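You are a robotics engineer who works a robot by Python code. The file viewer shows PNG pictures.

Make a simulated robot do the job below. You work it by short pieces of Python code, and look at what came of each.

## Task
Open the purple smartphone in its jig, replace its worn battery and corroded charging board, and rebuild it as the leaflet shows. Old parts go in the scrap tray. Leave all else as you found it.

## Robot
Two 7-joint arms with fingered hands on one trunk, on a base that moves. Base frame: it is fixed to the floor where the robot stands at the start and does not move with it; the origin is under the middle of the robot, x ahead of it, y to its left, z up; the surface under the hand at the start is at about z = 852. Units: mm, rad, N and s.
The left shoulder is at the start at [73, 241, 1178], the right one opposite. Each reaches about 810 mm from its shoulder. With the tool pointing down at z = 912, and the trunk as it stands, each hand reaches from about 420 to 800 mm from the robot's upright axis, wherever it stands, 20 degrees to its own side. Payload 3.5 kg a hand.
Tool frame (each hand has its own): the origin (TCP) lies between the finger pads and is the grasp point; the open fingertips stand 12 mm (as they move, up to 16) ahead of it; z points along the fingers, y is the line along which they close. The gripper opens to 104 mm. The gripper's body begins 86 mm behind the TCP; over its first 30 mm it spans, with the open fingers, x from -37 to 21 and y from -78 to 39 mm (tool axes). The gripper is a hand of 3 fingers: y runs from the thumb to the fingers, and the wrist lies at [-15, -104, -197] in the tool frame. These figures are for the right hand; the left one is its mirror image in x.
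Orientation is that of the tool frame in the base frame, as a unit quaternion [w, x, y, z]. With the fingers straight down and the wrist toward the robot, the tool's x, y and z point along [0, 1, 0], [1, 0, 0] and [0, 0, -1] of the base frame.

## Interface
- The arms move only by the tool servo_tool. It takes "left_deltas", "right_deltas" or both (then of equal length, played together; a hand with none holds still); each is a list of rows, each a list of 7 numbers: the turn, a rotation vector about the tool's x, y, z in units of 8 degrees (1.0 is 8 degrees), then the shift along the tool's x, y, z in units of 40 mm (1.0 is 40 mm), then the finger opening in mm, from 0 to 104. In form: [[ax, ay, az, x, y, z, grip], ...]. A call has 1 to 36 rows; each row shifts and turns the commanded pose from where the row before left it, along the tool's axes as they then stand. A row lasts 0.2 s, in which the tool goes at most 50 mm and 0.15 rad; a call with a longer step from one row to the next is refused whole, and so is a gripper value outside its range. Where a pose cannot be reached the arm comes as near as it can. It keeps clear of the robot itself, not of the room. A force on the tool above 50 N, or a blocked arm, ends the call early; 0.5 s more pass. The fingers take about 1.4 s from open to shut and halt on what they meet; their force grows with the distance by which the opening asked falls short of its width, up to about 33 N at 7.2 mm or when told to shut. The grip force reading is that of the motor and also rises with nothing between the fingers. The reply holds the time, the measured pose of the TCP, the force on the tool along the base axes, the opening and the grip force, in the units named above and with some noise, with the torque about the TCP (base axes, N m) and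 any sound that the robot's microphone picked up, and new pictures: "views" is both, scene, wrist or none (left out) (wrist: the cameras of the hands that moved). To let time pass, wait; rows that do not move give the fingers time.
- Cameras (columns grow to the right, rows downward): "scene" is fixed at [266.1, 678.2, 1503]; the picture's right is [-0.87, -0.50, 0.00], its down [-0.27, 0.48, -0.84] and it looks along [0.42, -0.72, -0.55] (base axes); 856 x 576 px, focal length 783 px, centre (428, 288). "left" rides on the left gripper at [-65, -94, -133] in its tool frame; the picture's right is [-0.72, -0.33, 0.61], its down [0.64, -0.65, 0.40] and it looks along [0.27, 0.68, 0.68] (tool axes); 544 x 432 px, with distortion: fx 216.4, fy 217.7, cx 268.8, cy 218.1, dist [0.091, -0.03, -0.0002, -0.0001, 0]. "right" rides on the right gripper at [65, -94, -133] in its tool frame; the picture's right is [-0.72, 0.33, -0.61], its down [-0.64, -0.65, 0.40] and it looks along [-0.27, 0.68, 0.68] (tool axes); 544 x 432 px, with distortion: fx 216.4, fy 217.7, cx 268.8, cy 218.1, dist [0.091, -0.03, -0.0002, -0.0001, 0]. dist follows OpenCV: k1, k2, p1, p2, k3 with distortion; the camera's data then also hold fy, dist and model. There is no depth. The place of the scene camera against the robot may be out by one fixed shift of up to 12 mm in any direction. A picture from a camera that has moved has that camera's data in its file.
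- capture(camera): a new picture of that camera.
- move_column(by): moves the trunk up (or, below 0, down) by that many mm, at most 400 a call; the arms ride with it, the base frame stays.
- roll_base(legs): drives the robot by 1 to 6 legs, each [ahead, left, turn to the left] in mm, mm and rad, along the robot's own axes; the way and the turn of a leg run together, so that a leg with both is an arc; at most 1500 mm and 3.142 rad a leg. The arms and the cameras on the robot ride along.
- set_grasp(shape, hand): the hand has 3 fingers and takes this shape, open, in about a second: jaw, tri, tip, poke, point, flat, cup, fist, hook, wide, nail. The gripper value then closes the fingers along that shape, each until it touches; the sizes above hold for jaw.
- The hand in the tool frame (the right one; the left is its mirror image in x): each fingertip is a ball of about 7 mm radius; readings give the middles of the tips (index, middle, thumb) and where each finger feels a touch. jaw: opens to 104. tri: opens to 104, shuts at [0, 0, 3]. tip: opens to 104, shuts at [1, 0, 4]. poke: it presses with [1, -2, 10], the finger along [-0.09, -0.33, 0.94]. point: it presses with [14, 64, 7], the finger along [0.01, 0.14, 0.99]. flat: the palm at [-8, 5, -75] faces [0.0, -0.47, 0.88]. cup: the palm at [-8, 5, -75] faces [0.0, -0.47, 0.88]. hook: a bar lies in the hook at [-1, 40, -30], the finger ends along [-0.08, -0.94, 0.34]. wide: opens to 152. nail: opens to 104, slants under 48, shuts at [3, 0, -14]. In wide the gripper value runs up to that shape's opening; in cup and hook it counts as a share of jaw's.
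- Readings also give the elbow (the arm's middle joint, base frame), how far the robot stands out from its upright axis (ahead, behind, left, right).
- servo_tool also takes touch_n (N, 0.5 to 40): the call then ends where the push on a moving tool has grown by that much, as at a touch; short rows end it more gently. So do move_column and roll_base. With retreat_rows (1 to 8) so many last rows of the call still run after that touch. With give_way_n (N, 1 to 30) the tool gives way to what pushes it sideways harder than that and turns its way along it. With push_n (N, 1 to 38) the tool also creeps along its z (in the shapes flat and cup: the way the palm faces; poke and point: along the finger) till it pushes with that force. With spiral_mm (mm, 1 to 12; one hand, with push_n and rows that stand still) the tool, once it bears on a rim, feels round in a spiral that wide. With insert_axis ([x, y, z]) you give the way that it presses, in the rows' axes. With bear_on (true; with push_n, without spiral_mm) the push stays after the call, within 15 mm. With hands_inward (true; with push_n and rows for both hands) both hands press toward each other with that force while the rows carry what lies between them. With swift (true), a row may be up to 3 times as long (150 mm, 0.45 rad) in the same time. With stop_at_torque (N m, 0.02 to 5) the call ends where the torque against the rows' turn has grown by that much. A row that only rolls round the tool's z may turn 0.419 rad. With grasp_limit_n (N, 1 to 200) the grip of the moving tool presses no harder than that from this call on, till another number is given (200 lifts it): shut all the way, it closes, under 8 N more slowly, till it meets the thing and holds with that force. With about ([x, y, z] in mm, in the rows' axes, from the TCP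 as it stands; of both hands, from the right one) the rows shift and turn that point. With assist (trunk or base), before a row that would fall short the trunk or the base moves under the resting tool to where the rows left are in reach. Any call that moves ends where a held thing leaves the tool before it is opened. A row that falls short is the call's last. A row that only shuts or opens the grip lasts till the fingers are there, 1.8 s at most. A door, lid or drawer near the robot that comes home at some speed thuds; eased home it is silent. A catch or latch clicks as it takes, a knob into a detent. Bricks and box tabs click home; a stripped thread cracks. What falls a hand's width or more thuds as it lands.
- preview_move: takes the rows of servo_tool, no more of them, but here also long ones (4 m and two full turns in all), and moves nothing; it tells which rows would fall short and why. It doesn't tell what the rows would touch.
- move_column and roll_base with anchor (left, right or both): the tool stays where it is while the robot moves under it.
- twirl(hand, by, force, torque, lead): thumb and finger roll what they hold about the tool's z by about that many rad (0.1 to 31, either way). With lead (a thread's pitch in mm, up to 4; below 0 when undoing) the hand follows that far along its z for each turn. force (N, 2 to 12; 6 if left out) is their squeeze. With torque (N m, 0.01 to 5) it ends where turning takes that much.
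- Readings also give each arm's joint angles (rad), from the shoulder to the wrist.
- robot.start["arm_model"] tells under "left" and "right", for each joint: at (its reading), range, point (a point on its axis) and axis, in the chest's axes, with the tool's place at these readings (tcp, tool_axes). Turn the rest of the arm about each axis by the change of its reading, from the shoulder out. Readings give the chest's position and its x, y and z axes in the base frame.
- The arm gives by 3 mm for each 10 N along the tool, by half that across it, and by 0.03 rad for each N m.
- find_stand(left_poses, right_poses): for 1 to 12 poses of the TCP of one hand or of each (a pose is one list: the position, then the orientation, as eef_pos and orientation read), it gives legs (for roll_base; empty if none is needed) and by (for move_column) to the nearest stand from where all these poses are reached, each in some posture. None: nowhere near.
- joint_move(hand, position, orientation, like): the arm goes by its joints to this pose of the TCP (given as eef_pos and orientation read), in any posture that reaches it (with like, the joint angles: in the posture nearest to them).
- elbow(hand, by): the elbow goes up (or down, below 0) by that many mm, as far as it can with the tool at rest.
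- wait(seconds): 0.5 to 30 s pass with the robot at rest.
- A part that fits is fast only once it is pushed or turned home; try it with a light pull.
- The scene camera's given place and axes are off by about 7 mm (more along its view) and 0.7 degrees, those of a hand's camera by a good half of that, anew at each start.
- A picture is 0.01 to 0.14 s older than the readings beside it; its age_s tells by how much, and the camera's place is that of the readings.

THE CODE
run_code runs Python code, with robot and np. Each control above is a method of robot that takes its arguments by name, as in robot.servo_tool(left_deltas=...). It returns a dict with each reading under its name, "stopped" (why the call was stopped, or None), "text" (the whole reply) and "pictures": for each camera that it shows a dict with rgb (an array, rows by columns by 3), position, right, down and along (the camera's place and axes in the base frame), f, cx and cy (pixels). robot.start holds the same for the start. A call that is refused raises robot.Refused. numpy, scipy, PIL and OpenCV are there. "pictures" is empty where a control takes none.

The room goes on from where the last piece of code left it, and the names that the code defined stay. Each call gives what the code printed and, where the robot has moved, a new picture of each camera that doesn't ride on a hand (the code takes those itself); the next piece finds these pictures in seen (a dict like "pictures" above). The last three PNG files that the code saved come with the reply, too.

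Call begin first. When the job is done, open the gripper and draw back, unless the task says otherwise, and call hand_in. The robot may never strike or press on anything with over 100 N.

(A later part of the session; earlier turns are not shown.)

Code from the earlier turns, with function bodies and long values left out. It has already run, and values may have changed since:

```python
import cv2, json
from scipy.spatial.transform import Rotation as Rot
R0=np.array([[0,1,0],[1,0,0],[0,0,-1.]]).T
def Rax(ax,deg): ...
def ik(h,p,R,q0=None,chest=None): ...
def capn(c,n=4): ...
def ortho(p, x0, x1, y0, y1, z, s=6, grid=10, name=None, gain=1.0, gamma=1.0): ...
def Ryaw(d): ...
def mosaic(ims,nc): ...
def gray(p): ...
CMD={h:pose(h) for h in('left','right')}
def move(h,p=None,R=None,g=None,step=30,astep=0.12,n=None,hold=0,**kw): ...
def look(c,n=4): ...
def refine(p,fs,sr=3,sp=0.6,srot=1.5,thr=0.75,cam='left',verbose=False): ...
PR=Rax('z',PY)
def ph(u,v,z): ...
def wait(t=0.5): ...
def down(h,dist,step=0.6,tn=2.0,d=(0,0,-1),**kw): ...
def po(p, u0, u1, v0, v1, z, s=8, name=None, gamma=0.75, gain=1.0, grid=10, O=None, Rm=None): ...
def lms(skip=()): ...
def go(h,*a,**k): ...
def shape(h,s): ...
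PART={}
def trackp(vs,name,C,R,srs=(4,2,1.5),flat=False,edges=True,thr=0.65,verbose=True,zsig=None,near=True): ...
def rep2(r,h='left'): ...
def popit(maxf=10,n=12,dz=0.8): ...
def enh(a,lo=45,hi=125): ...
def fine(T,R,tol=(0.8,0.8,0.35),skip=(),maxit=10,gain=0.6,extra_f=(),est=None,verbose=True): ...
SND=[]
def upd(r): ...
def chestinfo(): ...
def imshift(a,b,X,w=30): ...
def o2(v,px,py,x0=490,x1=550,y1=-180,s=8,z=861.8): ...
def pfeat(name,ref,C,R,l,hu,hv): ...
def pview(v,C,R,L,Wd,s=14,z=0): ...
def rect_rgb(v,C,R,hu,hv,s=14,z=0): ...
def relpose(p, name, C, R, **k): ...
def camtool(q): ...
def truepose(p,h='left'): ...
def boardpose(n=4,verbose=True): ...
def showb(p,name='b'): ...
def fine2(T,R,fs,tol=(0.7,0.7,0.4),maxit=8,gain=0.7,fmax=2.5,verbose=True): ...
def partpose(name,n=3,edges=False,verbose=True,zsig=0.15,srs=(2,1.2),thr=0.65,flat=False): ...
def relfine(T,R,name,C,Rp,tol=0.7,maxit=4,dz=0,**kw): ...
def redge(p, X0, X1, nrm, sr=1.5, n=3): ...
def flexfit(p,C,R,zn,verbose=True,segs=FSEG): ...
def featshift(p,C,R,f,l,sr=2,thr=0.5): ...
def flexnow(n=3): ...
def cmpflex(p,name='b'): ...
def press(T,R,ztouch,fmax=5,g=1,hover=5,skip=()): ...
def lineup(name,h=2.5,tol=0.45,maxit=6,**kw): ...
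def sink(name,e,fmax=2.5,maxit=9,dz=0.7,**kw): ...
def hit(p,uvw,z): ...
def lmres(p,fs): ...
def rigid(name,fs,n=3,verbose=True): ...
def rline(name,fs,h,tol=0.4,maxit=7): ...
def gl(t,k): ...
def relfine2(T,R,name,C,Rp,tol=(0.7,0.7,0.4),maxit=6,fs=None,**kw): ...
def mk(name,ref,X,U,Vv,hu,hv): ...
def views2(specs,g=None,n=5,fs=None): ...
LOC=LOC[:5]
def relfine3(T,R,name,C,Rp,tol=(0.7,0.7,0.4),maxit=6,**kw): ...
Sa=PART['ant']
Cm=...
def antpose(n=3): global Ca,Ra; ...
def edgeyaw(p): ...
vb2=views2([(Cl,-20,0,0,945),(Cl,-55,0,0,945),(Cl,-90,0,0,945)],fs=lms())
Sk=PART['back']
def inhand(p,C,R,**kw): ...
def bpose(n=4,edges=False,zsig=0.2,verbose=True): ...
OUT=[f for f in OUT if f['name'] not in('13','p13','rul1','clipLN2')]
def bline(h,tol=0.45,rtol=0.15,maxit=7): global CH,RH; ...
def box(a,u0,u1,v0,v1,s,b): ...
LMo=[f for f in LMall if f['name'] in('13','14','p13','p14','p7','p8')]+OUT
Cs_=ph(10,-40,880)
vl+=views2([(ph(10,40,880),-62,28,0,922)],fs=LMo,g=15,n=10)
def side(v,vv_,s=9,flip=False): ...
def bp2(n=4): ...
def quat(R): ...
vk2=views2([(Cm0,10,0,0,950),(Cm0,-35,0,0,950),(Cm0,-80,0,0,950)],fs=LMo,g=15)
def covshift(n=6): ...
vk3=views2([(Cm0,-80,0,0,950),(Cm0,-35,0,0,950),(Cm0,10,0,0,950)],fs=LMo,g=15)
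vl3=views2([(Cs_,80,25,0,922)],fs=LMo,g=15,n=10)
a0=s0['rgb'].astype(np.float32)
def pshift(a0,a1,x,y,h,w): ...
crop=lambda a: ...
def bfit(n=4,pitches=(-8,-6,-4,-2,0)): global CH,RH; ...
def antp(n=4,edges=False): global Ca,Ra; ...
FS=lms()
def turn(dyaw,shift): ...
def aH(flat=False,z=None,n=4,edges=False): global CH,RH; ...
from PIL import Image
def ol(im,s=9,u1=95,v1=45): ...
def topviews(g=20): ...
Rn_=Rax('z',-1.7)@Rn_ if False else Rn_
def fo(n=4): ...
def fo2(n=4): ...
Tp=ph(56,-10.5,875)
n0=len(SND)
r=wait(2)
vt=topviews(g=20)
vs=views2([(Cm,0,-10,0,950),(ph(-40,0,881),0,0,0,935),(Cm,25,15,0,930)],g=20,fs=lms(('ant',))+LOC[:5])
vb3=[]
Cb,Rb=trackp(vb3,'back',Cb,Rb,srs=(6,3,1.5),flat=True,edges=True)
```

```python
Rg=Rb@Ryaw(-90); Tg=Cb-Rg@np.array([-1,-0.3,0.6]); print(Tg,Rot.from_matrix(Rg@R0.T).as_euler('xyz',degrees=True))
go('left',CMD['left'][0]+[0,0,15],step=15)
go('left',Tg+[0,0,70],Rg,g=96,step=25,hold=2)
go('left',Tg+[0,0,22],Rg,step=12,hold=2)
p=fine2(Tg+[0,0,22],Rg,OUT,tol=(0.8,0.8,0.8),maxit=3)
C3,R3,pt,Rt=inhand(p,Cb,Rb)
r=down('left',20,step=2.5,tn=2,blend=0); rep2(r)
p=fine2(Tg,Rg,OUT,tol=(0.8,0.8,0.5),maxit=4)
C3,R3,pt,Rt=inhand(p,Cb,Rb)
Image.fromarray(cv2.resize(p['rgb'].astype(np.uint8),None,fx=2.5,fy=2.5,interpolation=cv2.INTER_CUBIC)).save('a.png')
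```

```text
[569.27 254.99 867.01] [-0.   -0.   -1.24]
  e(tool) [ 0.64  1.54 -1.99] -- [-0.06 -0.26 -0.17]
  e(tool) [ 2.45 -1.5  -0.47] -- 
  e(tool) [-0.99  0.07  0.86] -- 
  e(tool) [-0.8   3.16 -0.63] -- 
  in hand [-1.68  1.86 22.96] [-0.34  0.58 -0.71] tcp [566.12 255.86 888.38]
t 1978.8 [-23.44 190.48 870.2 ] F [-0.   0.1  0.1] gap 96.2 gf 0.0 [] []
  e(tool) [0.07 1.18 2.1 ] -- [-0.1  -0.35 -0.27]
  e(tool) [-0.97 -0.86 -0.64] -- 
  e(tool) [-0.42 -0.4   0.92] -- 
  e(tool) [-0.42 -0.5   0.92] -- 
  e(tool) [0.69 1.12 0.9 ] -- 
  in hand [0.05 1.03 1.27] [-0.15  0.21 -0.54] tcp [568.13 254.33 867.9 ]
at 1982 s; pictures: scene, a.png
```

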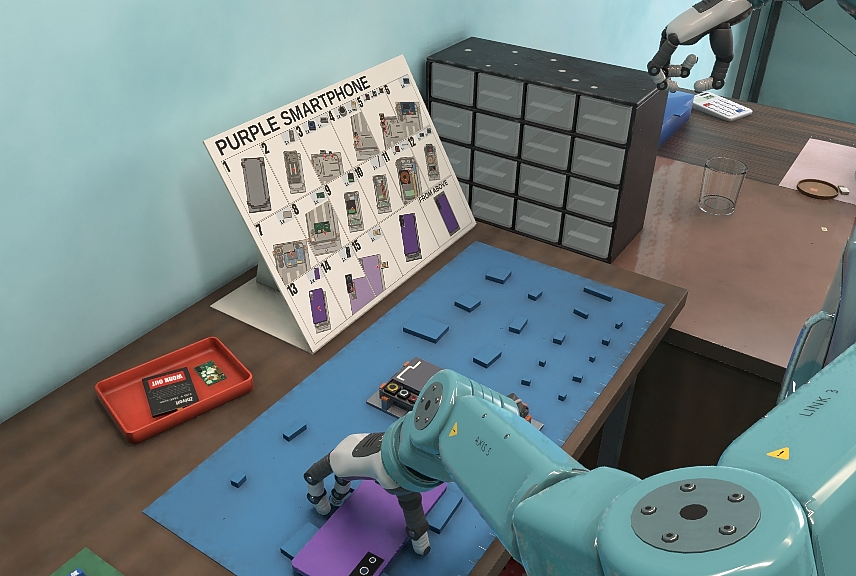

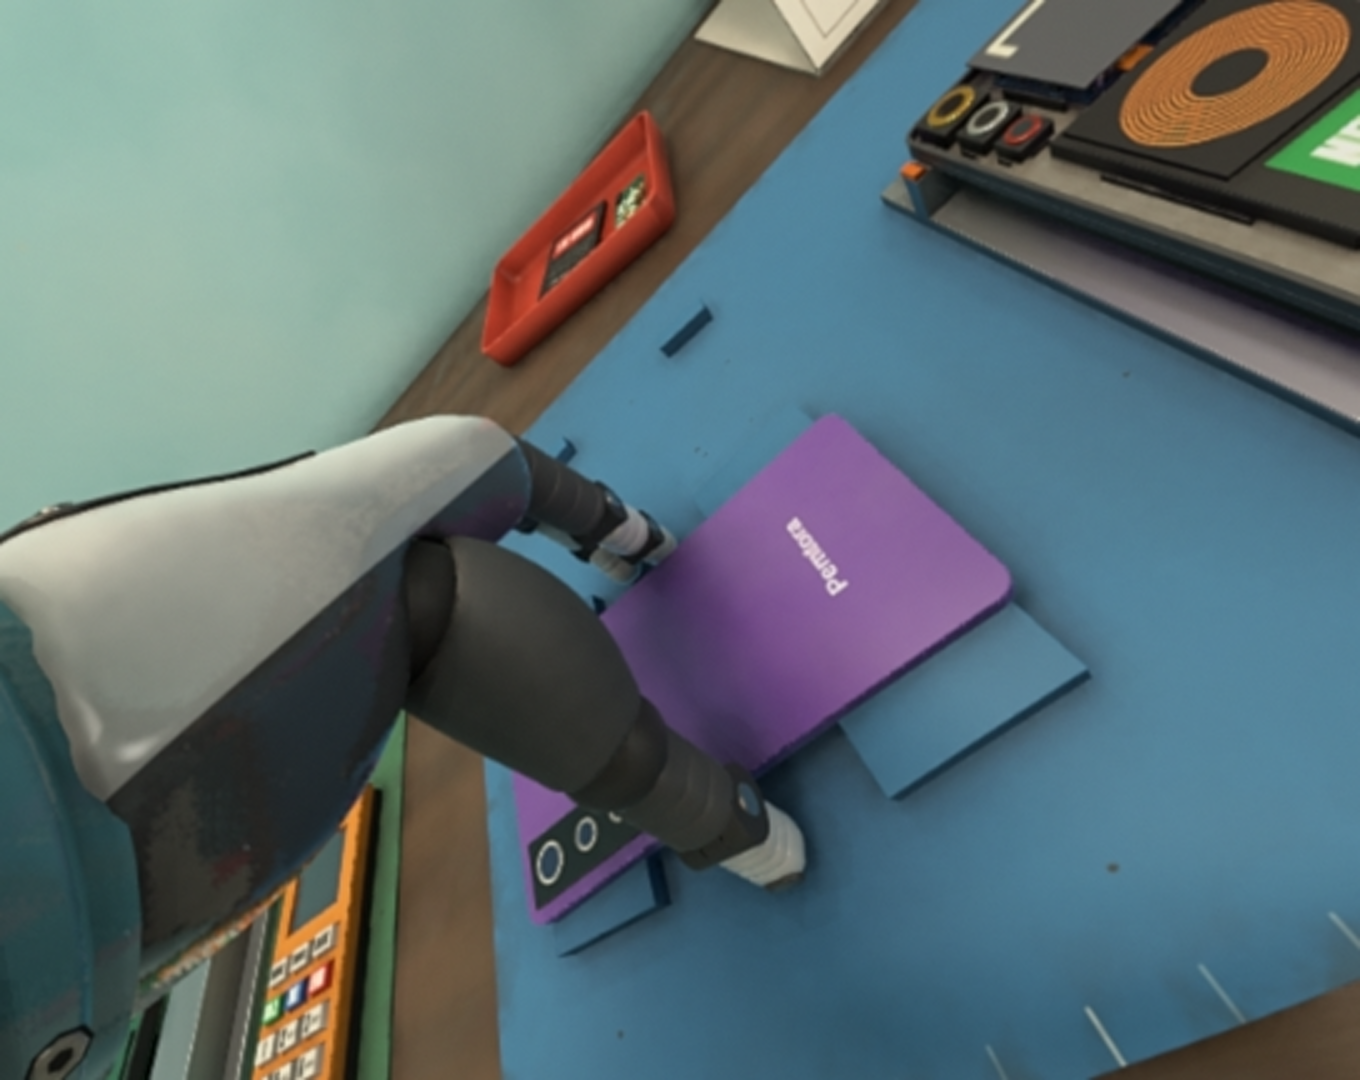

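```python
for k in range(3):
    e=Rt.T@(C3-pt)-np.array([-1,-0.3,0.6])
    if np.all(np.abs(e)<[1.0,0.9,0.5]): break
    r=move('left',CMD['left'][0]+Rt@e*0.6,hold=2,blend=0)
    p=look('left',3); C3,R3,pt,Rt=inhand(p,C3,R3)
r=move('left',g=84,hold=1,blend=0,grasp_limit_n=15); rep2(r)
r=move('left',g=60,hold=3,blend=0,grasp_limit_n=15); rep2(r)
p=look('left',3); C3,R3,pt,Rt=inhand(p,C3,R3)
r=move('left',CMD['left'][0]+[0,0,6],step=2,hold=2,blend=0); rep2(r)
p=look('left',3); C3,R3,pt,Rt=inhand(p,C3+[0,0,6],R3)
r=move('left',CMD['left'][0]+[0,0,30],step=6,hold=2,blend=0); rep2(r)
p=look('left',4); C3,R3,pt,Rt=inhand(p,C3+[0,0,30],R3)
CH=Rt.T@(C3-pt); RH=Rt.T@R3
```

```text
in hand [-1.33  0.59  1.05] [ 0.05  0.51 -0.72] tcp [568.43 255.49 867.41]
t 1983.6 [-24.44 190.42 867.3 ] F [ 0.1  0.  -0. ] gap 88.1 gf 0.2 [] []
t 1984.9 [-24.34 190.43 867.4 ] F [-0.2  0.   0.3] gap 81.1 gf 15.2 [('idx', [-6.5, 41.9, 0.7]), ('mid', [11.4, 41.2, 4.0]), ('thb', [0.2, -36.6, 4.3])] []
  in hand [-1.5   3.15  1.17] [0.22 0.58 0.32] tcp [568.43 255.43 867.55]
t 1986.0 [-23.64 191.97 872.1 ] F [-0.3 -0.2  0.1] gap 81.1 gf 15.5 [('idx', [-6.5, 42.0, 2.1]), ('mid', [11.4, 42.3, 4.5]), ('thb', [-0.7, -37.8, 3.4])] []
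  in hand [-1.5   3.33  1.58] [-0.32 -2.77  0.54] tcp [569.76 255.28 873.32]
t 1987.5 [-22.23 188.86 903.9 ] F [-0.5  0.1 -0.4] gap 80.5 gf 14.6 [('idx', [-6.0, 41.2, 2.6]), ('mid', [11.0, 42.2, 3.6]), ('thb', [-0.2, -37.8, 3.6])] []
  in hand [-1.21  3.55  0.73] [-0.16 -2.83  0.19] tcp [569.74 253.34 902.39]
at 1988 s; pictures: scene
```

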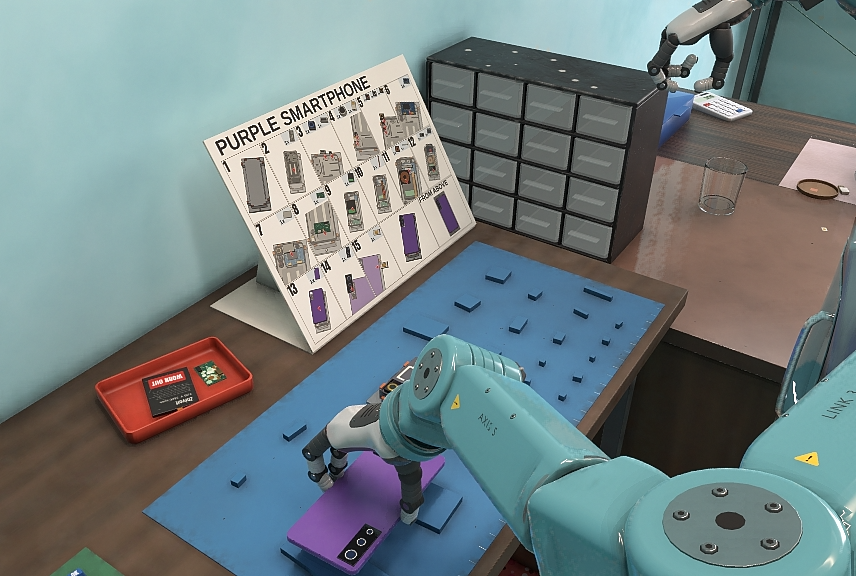

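```python
Rs=PR@RH.T; Ts=Sk['C']-Rs@CH
print(Ts,Rot.from_matrix(Rs@R0.T).as_euler('xyz',degrees=True),ik('left',Ts,Rs)[1])
r=go('left',[580,225,922],step=10,hold=1); rep2(r)
Rmid=Rot.from_rotvec(Rot.from_matrix(Rs@CMD['left'][1].T).as_rotvec()*0.6).as_matrix()@CMD['left'][1]
r=go('left',[582,170,922],Rmid,step=12,astep=0.08,hold=0); rep2(r)
r=go('left',Ts+[0,0,35],Rs,step=12,astep=0.08,hold=2); rep2(r)
r=go('left',Ts+[0,0,20],Rs,step=6,hold=2); rep2(r)
p,C2,R2=bfit(pitches=(-4,-2,0,2,4))
p,e,rot,C2,R2=bpose(4)
Image.fromarray(cv2.resize(p['rgb'].astype(np.uint8),None,fx=2.5,fy=2.5,interpolation=cv2.INTER_CUBIC)).save('a.png')
```

```text
[581.58  67.66 884.28] [ -2.83   0.15 -93.89] 0.02231083102390052
t 1988.7 [-10.8  159.24 921.8 ] F [-0.4  0.3 -1.3] gap 80.4 gf 15.2 [('idx', [-6.0, 42.3, 3.0]), ('mid', [11.5, 41.7, 4.3]), ('thb', [-0.1, -37.4, 2.3])] []
t 1991.7 [ -4.7  105.22 921.2 ] F [ 0.2  0.6 -0.2] gap 81.4 gf 14.8 [('idx', [-6.1, 42.9, 0.9]), ('mid', [11.5, 42.2, 4.6]), ('thb', [-0.2, -38.3, 4.0])] []
t 1994.1 [  2.26   3.85 920.6 ] F [-0.1 -0.  -0.1] gap 80.5 gf 14.8 [('idx', [-6.1, 41.5, 2.0]), ('mid', [11.2, 41.8, 3.7]), ('thb', [-0.2, -37.1, 3.0])] []
t 1995.1 [  1.78   3.52 903.6 ] F [ 0.1  0.2 -0.1] gap 80.5 gf 15.1 [('idx', [-6.2, 41.7, 1.2]), ('mid', [11.0, 41.7, 4.5]), ('thb', [0.4, -37.1, 3.3])] []
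  tcp [  2.29   3.04 905.1 ] rel [ 1.23 -0.28 19.83] rot [ 0.67  1.49 -0.07] 2 2.94
  tcp [  2.29   3.04 905.1 ] rel seat [ 1.1   0.4  20.76] rot [ 0.82  2.49 -0.67] lm
at 1995 s; pictures: scene, a.png
```

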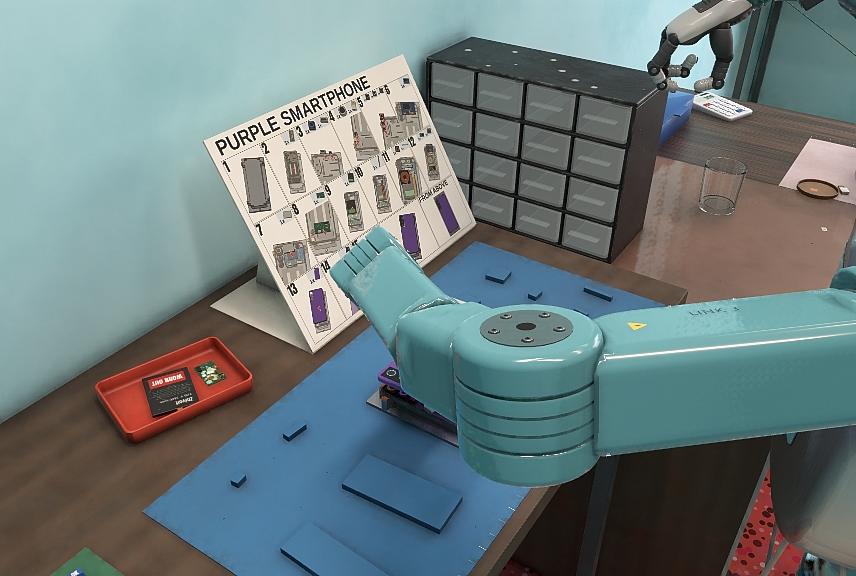

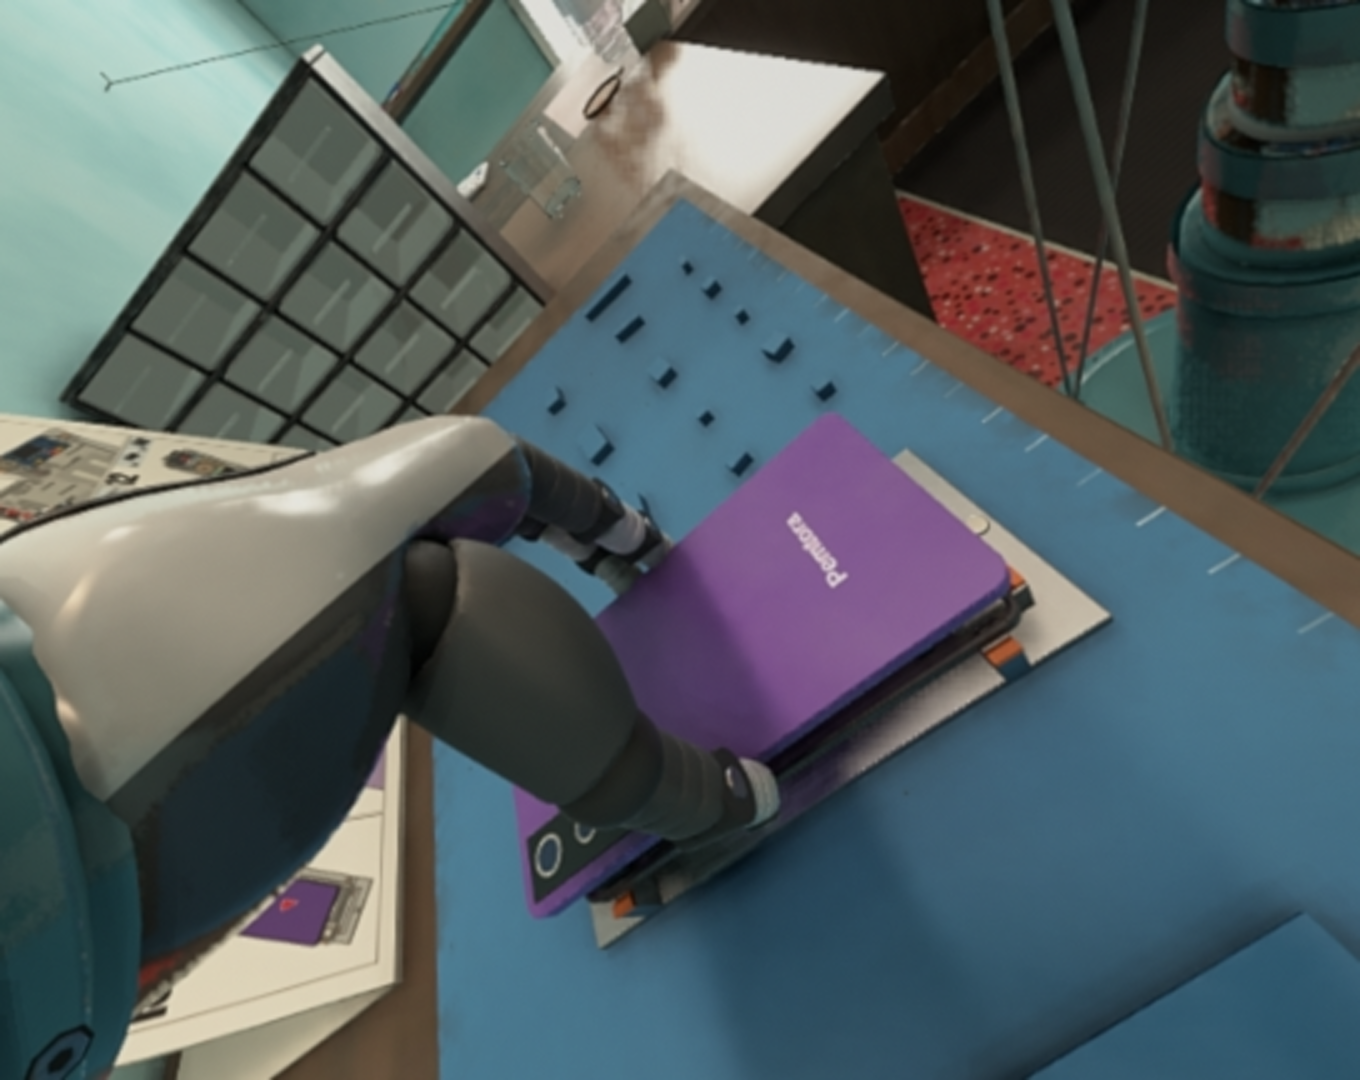

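```python
p,e,rot,C2,R2=bline(14,tol=0.8,rtol=0.4,maxit=3)
print('--')
p,e,rot,C2,R2=bline(7.5,maxit=8)
print(CH,Rot.from_matrix(Ryaw(-90)@RH).as_euler('xyz',degrees=True))
p,e,rot,C2,R2=bpose(6,edges=True)
Image.fromarray(cv2.resize(p['rgb'][130:400,190:470].astype(np.uint8),None,fx=4,fy=4,interpolation=cv2.INTER_CUBIC)).save('a.png')
```

```text
tcp [  2.29   3.03 905.1 ] rel seat [ 1.1   0.39 20.76] rot [ 0.83  2.49 -0.68] lm
  tcp [  2.2    3.26 899.72] rel seat [ 1.02  0.6  15.38] rot [ 0.14  0.92 -0.18] lm
  tcp [  1.44   2.53 898.83] rel seat [-0.23 -0.16 14.45] rot [-0.61  0.11 -0.07] lm
  tcp [  1.4    2.54 898.66] rel seat [-0.27 -0.13 14.26] rot [-0.09 -0.03 -0.08] lm
--
  tcp [  1.4    2.54 898.67] rel seat [-0.27 -0.13 14.26] rot [-0.11 -0.04 -0.08] lm
  tcp [  1.48   3.06 893.68] rel seat [-0.19  0.37  9.29] rot [-0.25  0.17 -0.02] lm
  tcp [  0.51   2.33 892.61] rel seat [-0.5  -1.52  8.31] rot [-1.55  1.06  1.1 ] lm
  tcp [  1.08   2.83 891.91] rel seat [-0.23 -0.22  7.47] rot [0.79 2.94 0.13] lm
  tcp [  1.03   3.67 892.44] rel seat [-0.02  0.33  7.98] rot [ 0.32  3.24 -0.03] lm
  tcp [  1.13   3.34 890.83] rel seat [0.16 0.08 6.38] rot [ 0.18 -1.43 -0.19] lm
  tcp [  1.47   3.92 892.04] rel seat [0.48 0.68 7.59] rot [ 0.47 -0.72 -0.21] lm
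  tcp [  0.85   3.46 892.06] rel seat [-0.12  0.2   7.64] rot [ 0.01 -0.12  0.34] lm
  tcp [  1.16   3.17 892.21] rel seat [ 0.16 -0.08  7.8 ] rot [ 0.   -0.01 -0.21] lm
[-1.04  3.25  0.73] [ 0.04  3.45 -0.01]
  tcp [  1.16   3.17 892.22] rel seat [ 0.22 -0.2   7.64] rot [ 0.15 -0.19 -0.05] lm
at 2003 s; pictures: scene, a.png
```

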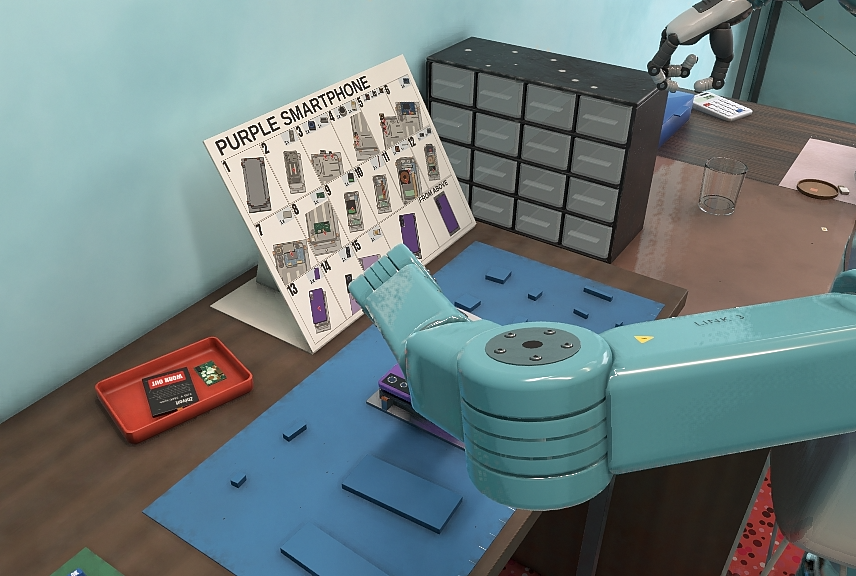

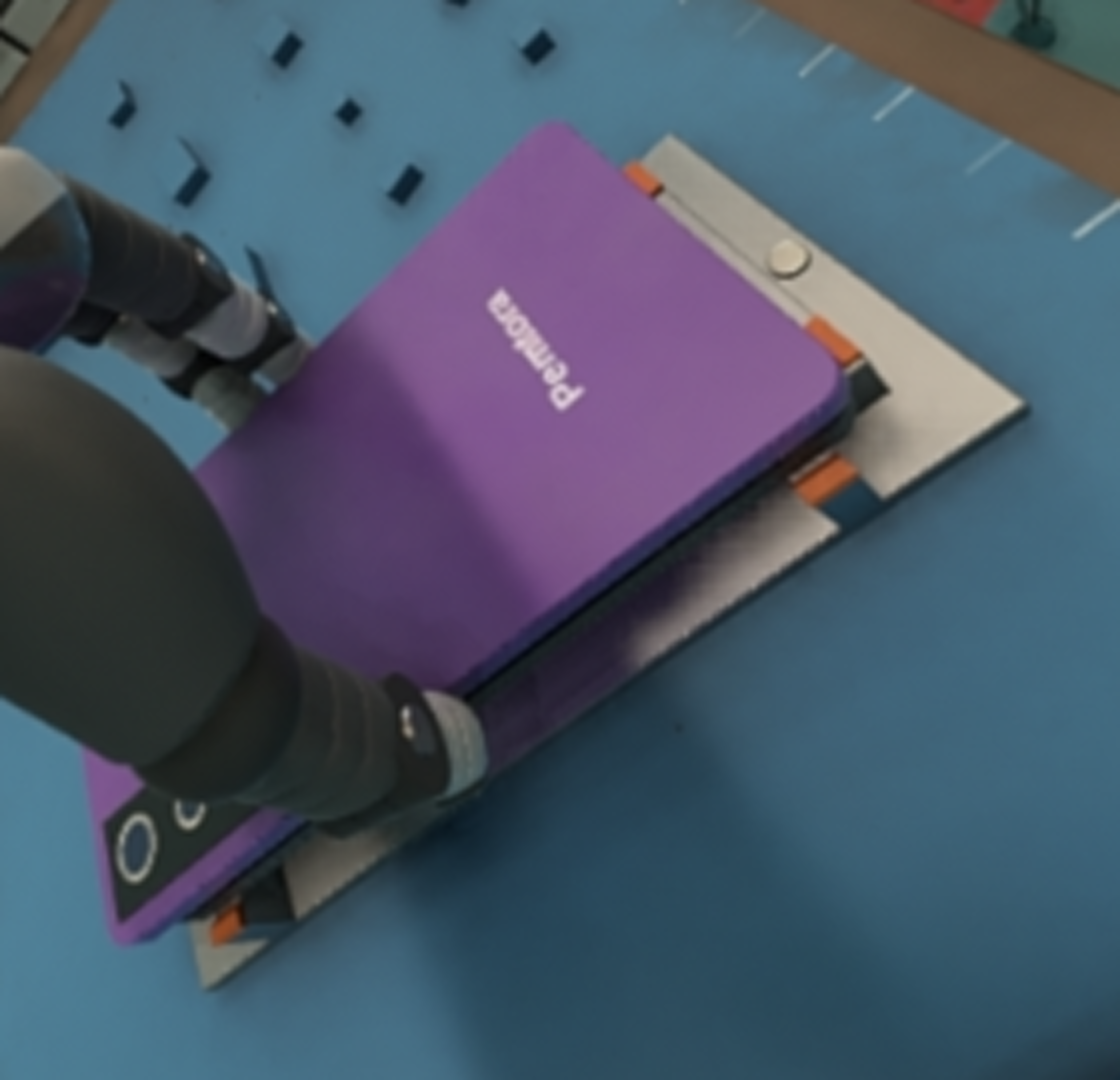

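```python
def bsink(maxit=12,fmax=2.2,tgt=(-0.35,0.2)):
    global CH,RH
    n0=len(SND); p,e,rot,C2,R2=bpose(3)
    for k in range(maxit):
        err=np.r_[np.array(tgt)-e[:2],0]
        dR=Rax('z',-rot[2]*0.5) if abs(rot[2])>0.15 else np.eye(3)
        r=move('left',CMD['left'][0]+PR@(np.clip(err*0.45,-0.4,0.4))+[0,0,-0.85],dR@CMD['left'][1],hold=2,blend=0); rep2(r)
        p,e,rot,C2,R2=bpose(3); pt,Rt=truepose(p); CH[:2]=(Rt.T@(C2-pt))[:2]; RH=Rt.T@R2
        if r['stopped'] or len(SND)>n0 or r['left_mean force'][2]>fmax: break
    return p,e,rot
p,e,rot=bsink()
```

```text
tcp [  1.16   3.17 892.23] rel seat [ 0.16 -0.08  7.81] rot [ 0.02 -0.   -0.21] lm
t 2004.1 [  2.64   2.58 891.  ] F [ 0.2  0.1 -0.1] gap 79.5 gf 14.9 [('idx', [-6.0, 41.8, 1.4]), ('mid', [11.5, 41.6, 4.2]), ('thb', [-0.5, -37.4, 2.6])] []
  tcp [  1.88   2.59 891.91] rel seat [ 0.88 -0.66  7.49] rot [-0.02 -0.08 -0.18] lm
t 2004.8 [  1.4   3.1 891.3] F [ 0.  -0.1 -0.4] gap 79.5 gf 15.2 [('idx', [-5.4, 42.1, 2.3]), ('mid', [11.1, 42.8, 3.6]), ('thb', [0.2, -37.6, 3.7])] []
  tcp [  2.18   3.82 890.76] rel seat [1.17 0.58 6.34] rot [ 0.05 -0.01 -0.23] lm
t 2005.5 [  0.83   4.16 888.6 ] F [ 0.2  0.3 -0.1] gap 79.5 gf 15.1 [('idx', [-5.9, 42.0, 1.4]), ('mid', [10.9, 41.7, 4.5]), ('thb', [0.4, -37.0, 2.7])] []
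  tcp [  1.32   3.46 889.8 ] rel seat [0.32 0.21 5.38] rot [ 0.09 -0.12 -0.17] lm
t 2006.2 [  0.74   4.06 888.6 ] F [-0.1 -0.1  0.4] gap 79.5 gf 14.9 [('idx', [-6.2, 42.1, 2.0]), ('mid', [11.8, 42.6, 3.8]), ('thb', [1.0, -37.5, 3.6])] []
  tcp [  1.43   3.45 889.74] rel seat [0.46 0.19 5.32] rot [0.11 0.02 0.29] lm
t 2007.0 [ -0.15   3.9  887.6 ] F [ 0.4 -0.3 -0.3] gap 79.6 gf 14.9 [('idx', [-6.0, 41.7, 2.0]), ('mid', [11.8, 41.6, 4.0]), ('thb', [0.9, -36.7, 2.8])] []
  tcp [ -0.22   3.28 888.39] rel seat [-0.86 -0.06  3.98] rot [-0.09 -0.45  0.12] lm
t 2007.7 [ -0.21   3.29 887.4 ] F [ 0.3 -0.8  0.3] gap 78.1 gf 14.7 [('idx', [-6.1, 42.2, 2.0]), ('mid', [11.0, 42.3, 3.7]), ('thb', [0.2, -36.4, 2.9])] []
  tcp [ -0.1    3.16 887.31] rel seat [-0.86 -0.21  2.92] rot [ 0.29 -0.75  0.15] lm
t 2008.4 [  0.01   3.01 885.5 ] F [ 0.  -0.8  0.9] gap 78.1 gf 14.8 [('idx', [-6.1, 42.0, 1.9]), ('mid', [11.3, 42.2, 4.1]), ('thb', [0.1, -36.5, 2.8])] []
  tcp [  0.52   3.48 886.41] rel seat [-0.47 -0.02  2.01] rot [ 0.13 -0.39  0.31] lm
t 2009.1 [  0.65   3.85 885.  ] F [ 0.2 -0.5  0.2] gap 78.1 gf 14.9 [('idx', [-6.3, 42.5, 1.7]), ('mid', [10.3, 42.3, 4.2]), ('thb', [-0.3, -37.1, 3.2])] []
  tcp [  0.59   3.62 885.53] rel seat [-0.5   0.23  1.11] rot [-0.03 -0.33 -0.04] lm
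t 2009.8 [ -0.15   2.3  883.2 ] F [0.5 0.6 1.4] gap 78.0 gf 15.5 [('idx', [-6.2, 41.5, 2.1]), ('mid', [11.5, 41.4, 4.1]), ('thb', [0.4, -36.4, 3.2])] []
  tcp [  0.04   3.08 884.82] rel seat [-0.75 -0.41  0.42] rot [-0.32 -0.64  0.11] lm
t 2010.5 [ -0.37   2.68 883.  ] F [ 1.5 -1.2  2.3] gap 78.0 gf 14.6 [('idx', [-6.1, 42.0, 1.6]), ('mid', [10.8, 41.9, 3.3]), ('thb', [0.0, -37.5, 3.0])] []
  tcp [ -0.25   3.4  884.69] rel seat [-0.78 -0.34  0.32] rot [-0.1  -0.59  0.1 ] lm
at 2011 s; pictures: scene
```

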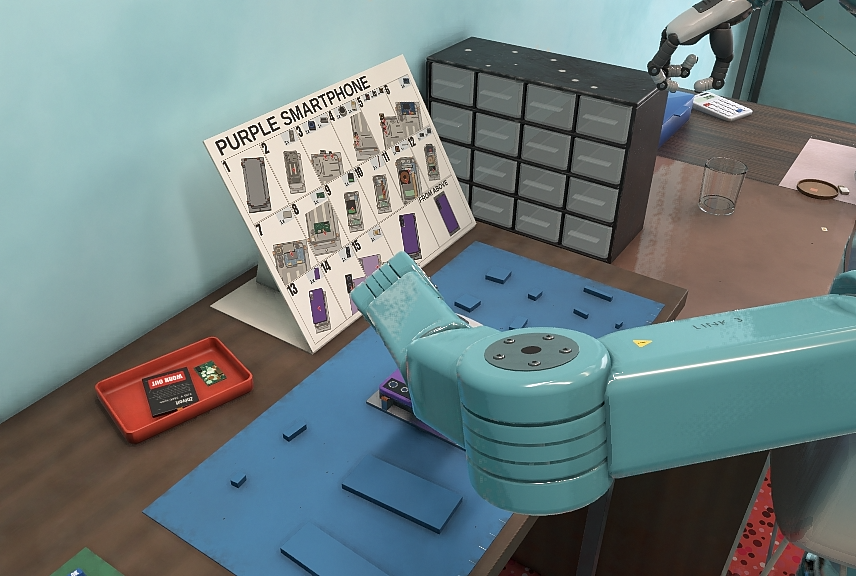

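```python
n0=len(SND)
for k in range(4):
    r=move('left',CMD['left'][0]+PR@[0.35,0.12,0.0],hold=2,blend=0); rep2(r)
    p,e,rot,C2,R2=bpose(4); pt,Rt=truepose(p); CH[:2]=(Rt.T@(C2-pt))[:2]; RH=Rt.T@R2
    if r['stopped'] or len(SND)>n0 or e[0]>-0.25 or np.linalg.norm(r['left_mean force'])>5: break
Image.fromarray(cv2.resize(p['rgb'][130:400,190:470].astype(np.uint8),None,fx=4,fy=4,interpolation=cv2.INTER_CUBIC)).save('a.png')
```

```text
t 2011.2 [ -0.47   2.68 883.  ] F [ 1.6 -1.7  2.6] gap 78.0 gf 15.1 [('idx', [-6.3, 42.0, 1.7]), ('mid', [10.6, 42.2, 3.9]), ('thb', [-0.7, -37.0, 3.4])] []
  tcp [ -0.27   3.5  884.64] rel seat [-0.75 -0.31  0.28] rot [-0.12 -0.62  0.11] lm
t 2012.0 [ -0.82   3.45 883.5 ] F [-0.6 -0.8  1.2] gap 77.9 gf 14.8 [('idx', [-6.8, 42.2, 2.5]), ('mid', [11.2, 41.6, 3.6]), ('thb', [0.6, -37.6, 2.9])] []
  tcp [  0.27   3.78 884.73] rel seat [-0.6   0.14  0.38] rot [-0.28 -0.53 -0.13] lm
t 2012.7 [  0.23   2.62 884.  ] F [-0.8 -0.9  1.7] gap 76.8 gf 15.0 [('idx', [-4.9, 42.0, 2.4]), ('mid', [10.6, 42.0, 4.0]), ('thb', [-1.0, -37.0, 2.8])] []
  tcp [  0.92   3.91 884.7 ] rel seat [-0.3  -0.08  0.33] rot [-0.51 -0.85  0.17] lm
t 2013.4 [  0.53   2.64 884.3 ] F [-1.2 -2.1  1.1] gap 78.2 gf 15.1 [('idx', [-5.4, 42.3, 2.2]), ('mid', [11.1, 42.7, 3.5]), ('thb', [-1.2, -37.0, 3.8])] []
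  tcp [  1.23   3.95 885.04] rel seat [-0.26  0.4   0.63] rot [-0.13 -0.27 -0.14] lm
at 2013 s; pictures: scene, a.png
```

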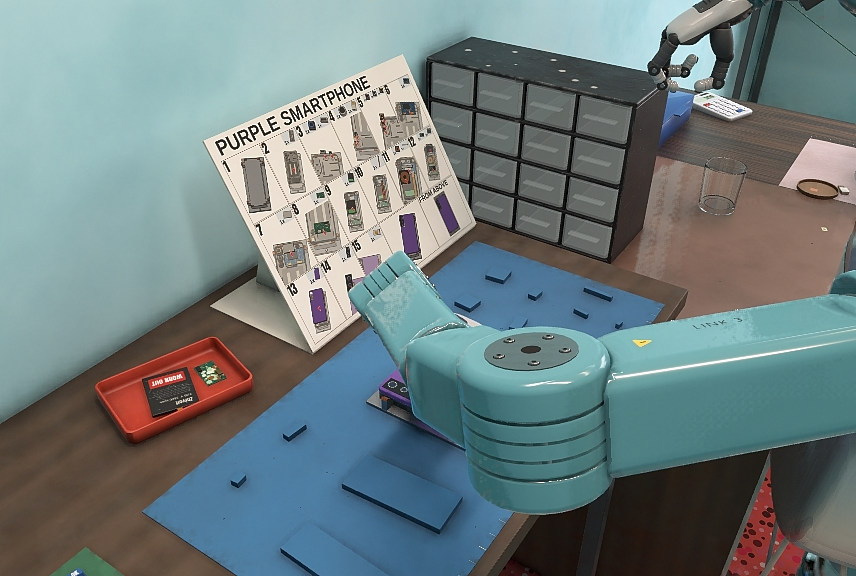

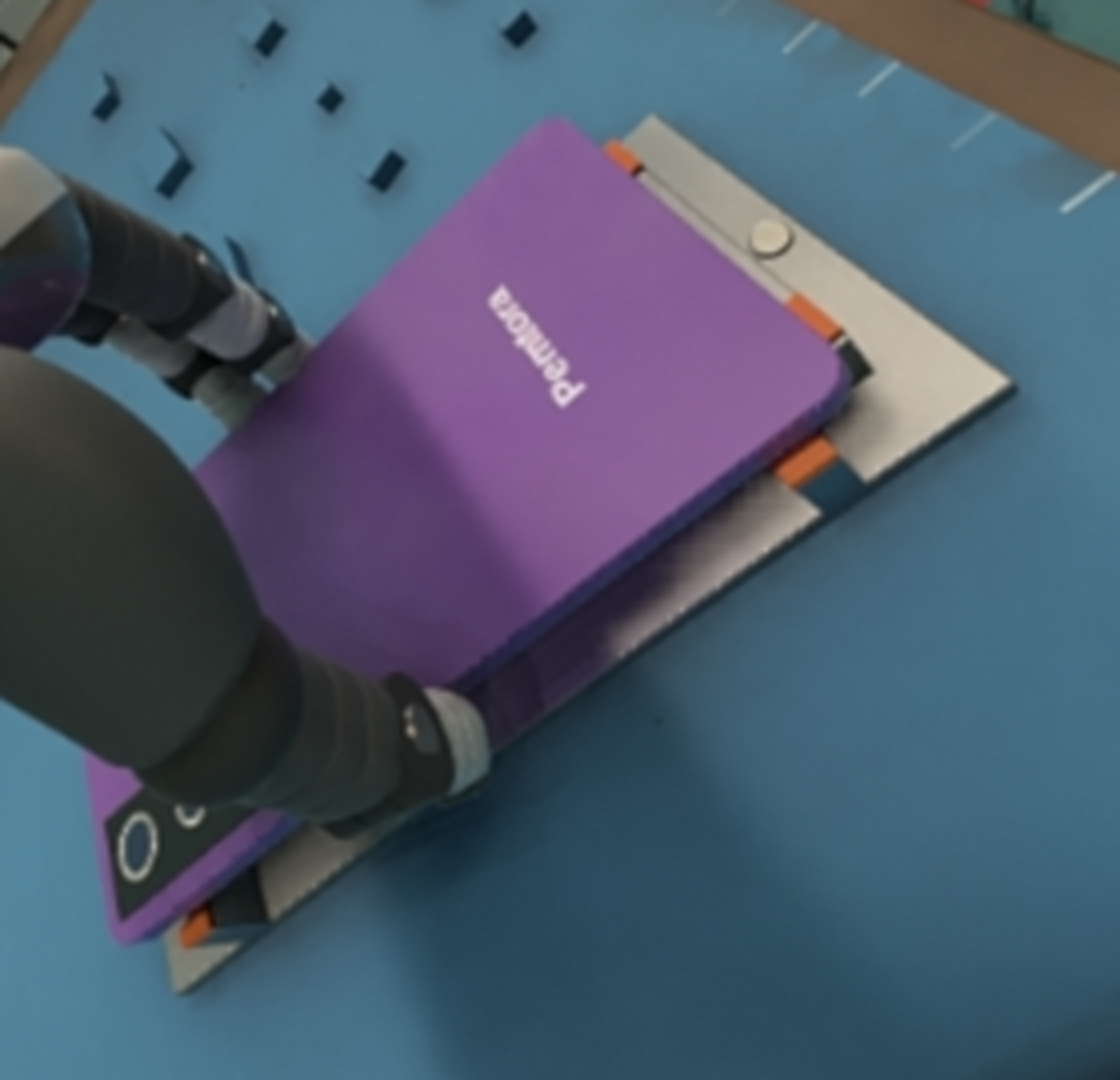

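```python
n0=len(SND)
for k in range(4):
    F=PR.T@np.array(r['left_mean force'])
    r=move('left',CMD['left'][0]+PR@[np.clip(F[0]*0.12,-0.3,0.3),np.clip(F[1]*0.12,-0.3,0.3),-0.55],hold=2,blend=0); rep2(r)
    p,e,rot,C2,R2=bpose(4); pt,Rt=truepose(p); CH[:2]=(Rt.T@(C2-pt))[:2]; RH=Rt.T@R2
    if r['stopped'] or len(SND)>n0 or r['left_mean force'][2]>4.5: break
print(SND[n0:])
```

```text
t 2014.1 [  1.22   2.88 884.1 ] F [-2.8 -0.9  2.3] gap 78.9 gf 15.0 [('idx', [-5.9, 42.7, 2.4]), ('mid', [11.2, 41.8, 4.2]), ('thb', [-0.4, -37.1, 3.0])] []
  tcp [  1.74   3.5  884.56] rel seat [-0.01  0.01  0.14] rot [-0.32 -0.35  0.06] lm
t 2014.8 [  0.92   2.87 884.  ] F [-1.8 -0.   2.1] gap 78.9 gf 14.7 [('idx', [-5.6, 41.8, 2.8]), ('mid', [11.9, 41.7, 4.2]), ('thb', [-0.6, -36.5, 3.2])] []
  tcp [  1.48   3.44 884.48] rel seat [ 0.01 -0.05  0.05] rot [-0.48 -0.42  0.11] lm
t 2015.5 [  0.46   3.74 883.1 ] F [-0.1 -1.3  2.4] gap 77.7 gf 14.9 [('idx', [-5.6, 42.4, 0.4]), ('mid', [11.6, 42.6, 4.3]), ('thb', [-0.4, -36.7, 2.9])] []
  tcp [  0.88   3.76 884.54] rel seat [-0.   -0.12  0.14] rot [-0.63 -0.74  0.19] lm
   >> 2016.2 heard: snap
t 2016.2 [  0.65   3.85 882.7 ] F [-1.  -1.8  3.7] gap 77.7 gf 15.4 [('idx', [-6.7, 42.9, 1.4]), ('mid', [10.7, 42.3, 3.4]), ('thb', [-0.4, -37.2, 2.8])] ['heard: snap']
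  tcp [  1.08   3.84 884.1 ] rel seat [ 0.14 -0.38 -0.25] rot [-0.67 -0.87  0.34] lm
[(2016.2, 'heard: snap')]
at 2016 s; pictures: scene
```

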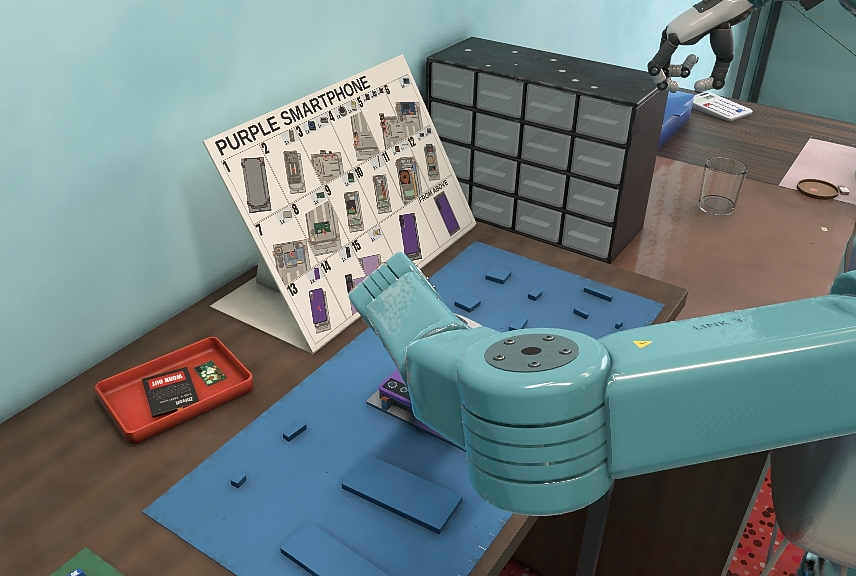

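```python
n0=len(SND)
r=wait(2); rep2(r)
for g in (76,84,96):
    r=move('left',g=g,hold=2,blend=0); rep2(r)
r=wait(3); rep2(r)
r=move('left',CMD['left'][0]+[0,0,16],step=3,hold=1,blend=0); rep2(r)
go('left',CMD['left'][0]+[0,0,40],step=15); r=wait(3)
print(SND[n0:])
```

```text
t 2018.2 [  0.65   3.85 882.7 ] F [-0.8 -2.6  3.9] gap 77.7 gf 14.9 [('idx', [-5.8, 43.4, 1.1]), ('mid', [10.8, 42.2, 4.2]), ('thb', [0.1, -37.1, 2.8])] []
t 2020.2 [  0.38   3.43 883.4 ] F [ 0.  -0.8  0.7] gap 79.9 gf 15.2 [('idx', [-5.8, 41.9, 0.9]), ('mid', [11.0, 42.1, 3.7]), ('thb', [0.2, -36.7, 3.3])] []
t 2021.2 [  0.47   3.64 883.3 ] F [-0.1 -0.4  0.7] gap 82.6 gf 0.1 [('idx', [-5.8, 42.0, 0.6]), ('mid', [10.8, 41.2, 3.7]), ('thb', [-0.4, -37.3, 3.4])] []
t 2022.2 [  0.56   3.74 883.1 ] F [ 0.2 -0.   0.2] gap 93.3 gf 0.0 [] []
t 2025.2 [  0.56   3.74 883.1 ] F [-0.  -0.1 -0. ] gap 93.5 gf 0.1 [] []
t 2026.7 [  0.82   2.76 896.7 ] F [-0.3 -0.7 -0.6] gap 93.5 gf 0.0 [] []
[]
at 2031 s; pictures: scene
```

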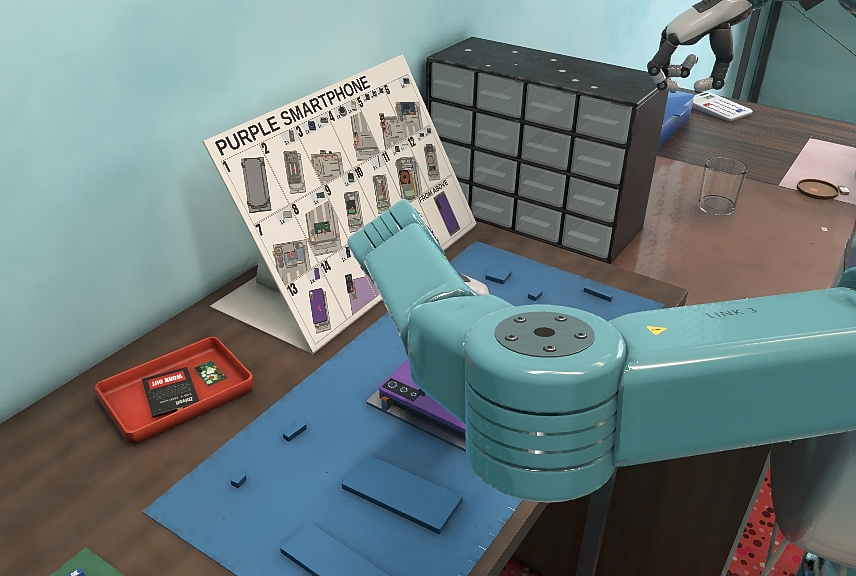

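```python
print([(np.round(q['eef'][0]).tolist(),Rot.from_matrix(q['eef'][1]@R0.T).as_euler('xyz',degrees=True).round(0).tolist()) for q in vk2])
vk4=[]
for q in vk2[::-1]:
    p_,R_=q['eef']; go('left',p_+[0,0,10],R_,g=20,step=25); go('left',p_,R_,step=10,hold=2)
    vk4.append(refine(look('left',5),OUT,sr=3))
print(['d' in v for v in vk4])
for nm in ('backH','back'):
    print('now'); trackp(vk4,nm,Sk['C'],Sk['R'],srs=(3,1.5),edges=True)
    print('first try'); trackp(vk3,nm,Sk['C'],Sk['R'],srs=(3,1.5),edges=True)
vl4=views2([(Cs_,80,25,0,922)],fs=LMo,g=15)
Image.fromarray(np.vstack([side(v,-39.75) for v in (vl[0],vl3[0],vl4[0])])).save('a.png')
print(SND[-2:])
```

```text
[([554.0, 143.0, 950.0], [-0.0, 0.0, 10.0]), ([617.0, 138.0, 948.0], [-0.0, -0.0, -35.0]), ([658.0, 91.0, 950.0], [-0.0, 0.0, -80.0])]
[True, True, True]
now
backH C [579.79  63.43 883.18] rel seat [-0.26 -0.79 -0.42] rot [-0.93 -0.59  0.09] nf 12 [0.99 0.99 0.93 0.96 0.99 0.99 0.95 0.94 0.99 0.99 0.94 0.93] ne 121 med 0.54
first try
backH C [579.76  63.74 883.31] rel seat [-0.31 -0.48 -0.29] rot [-0.87 -0.66  0.16] nf 12 [0.99 0.99 0.92 0.98 0.99 0.99 0.95 0.95 0.99 0.99 0.93 0.95] ne 122 med 0.33
now
back C [579.86  63.38 883.14] rel seat [-0.19 -0.84 -0.46] rot [-0.86 -0.51  0.05] nf 6 [0.99 0.99 0.99 0.99 0.98 0.98] ne 123 med 0.44
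first try
back C [579.76  63.71 883.33] rel seat [-0.3  -0.51 -0.27] rot [-0.79 -0.64  0.11] nf 6 [0.99 0.99 0.98 0.99 0.98 0.98] ne 121 med 0.35
[(1941.7, 'heard: snap'), (2016.2, 'heard: snap')]
at 2042 s; pictures: scene, a.png
```

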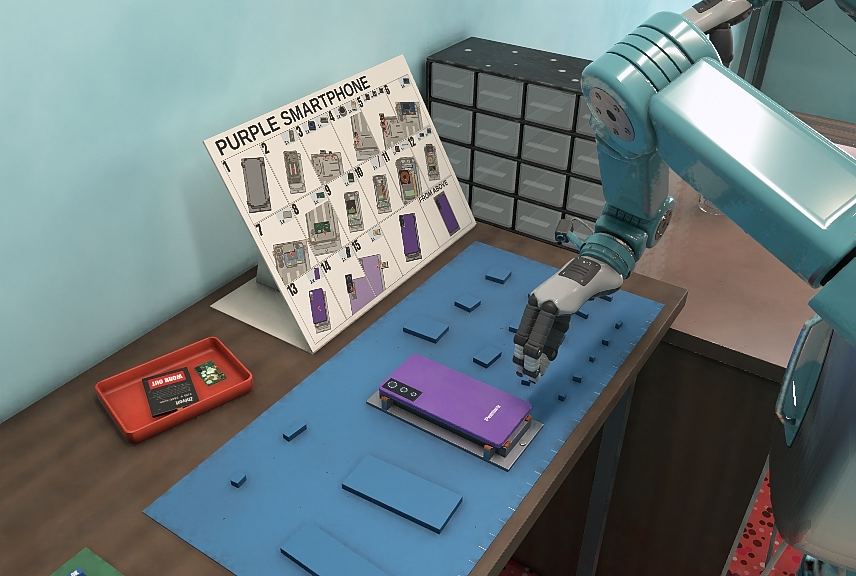

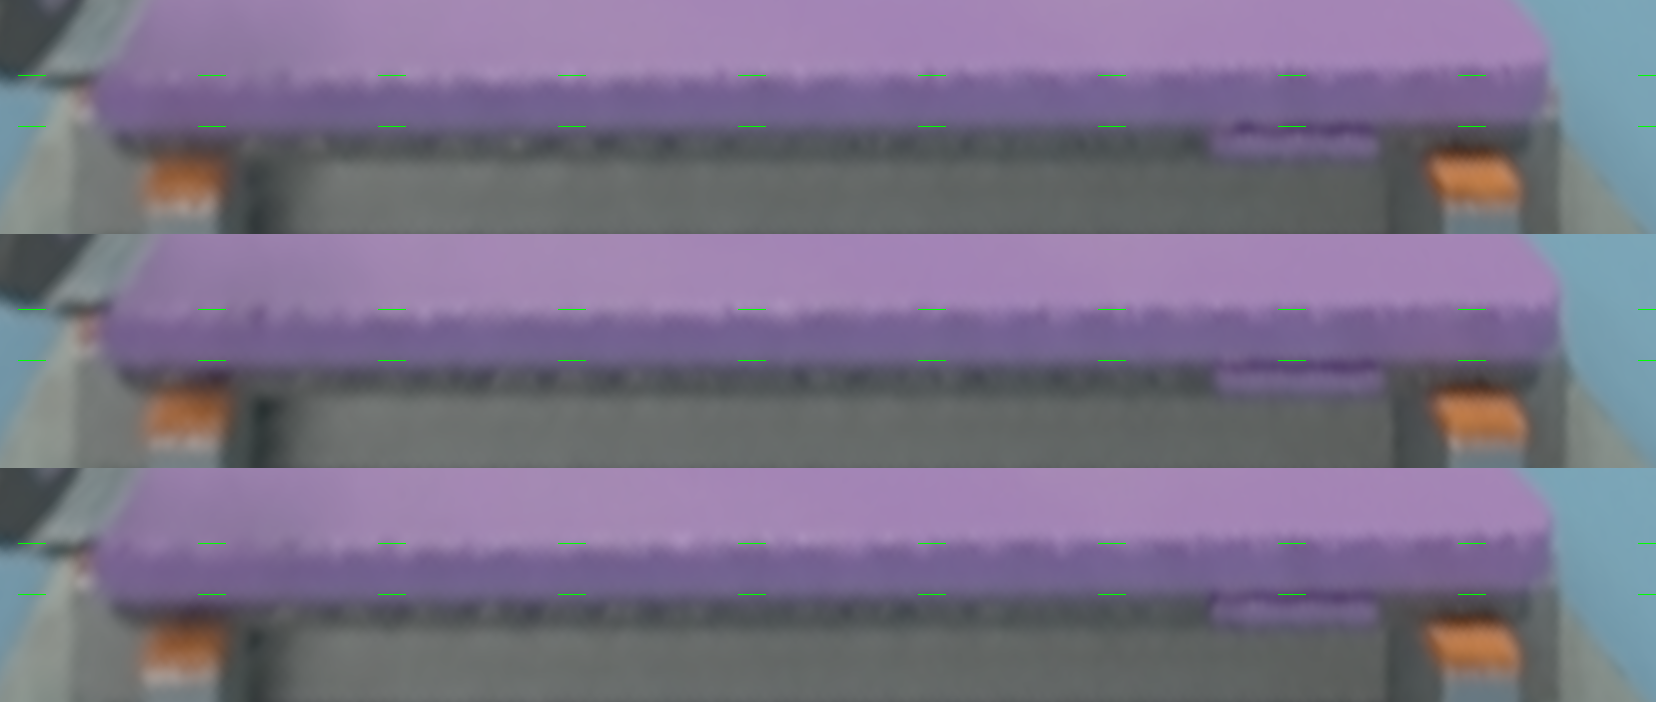

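```python
s0_=robot.start['pictures']['scene']; s1_=capn('scene',10)
print(type(a0), getattr(a0,'shape',None))
a0=gray(s0_).astype(np.float32); a1=gray(s1_).astype(np.float32)
def chk(a1):
    for nm,(x,y,h,w) in dict(lens=(402,389,9,16),logo=(492,412,10,10),farR=(418,359,7,12),nearR=(527,407,9,8),nearL=(497,441,7,10),farL=(383,385,8,7),jigN=(508,462,9,12),jigF=(372,400,7,7),rest=(440,526,9,12),leaf=(317,310,20,14),mat=(487,357,12,16)).items():
        print(nm,pshift(a0,a1,x,y,h,w))
chk(a1)
ims=[cv2.resize(s['rgb'][340:480,355:555].astype(np.uint8),None,fx=4.5,fy=4.5,interpolation=cv2.INTER_CUBIC) for s in (s0_,s1_)]
Image.fromarray(np.hstack(ims)).save('a.png')
```

```text
<class 'numpy.ndarray'> (576, 856, 3)
lens [-0.04 -0.01  0.99]
logo [0.1  0.03 0.98]
farR None
nearR None
nearL [0.01 0.04 0.98]
farL [-0.08 -0.04  0.99]
jigN [-0.01  0.    1.  ]
jigF [ 0. -0.  1.]
rest [ 0.01 -0.01  1.  ]
leaf [ 0. -0.  1.]
mat [0.01 0.01 0.96]
at 2042 s; pictures: a.png
```

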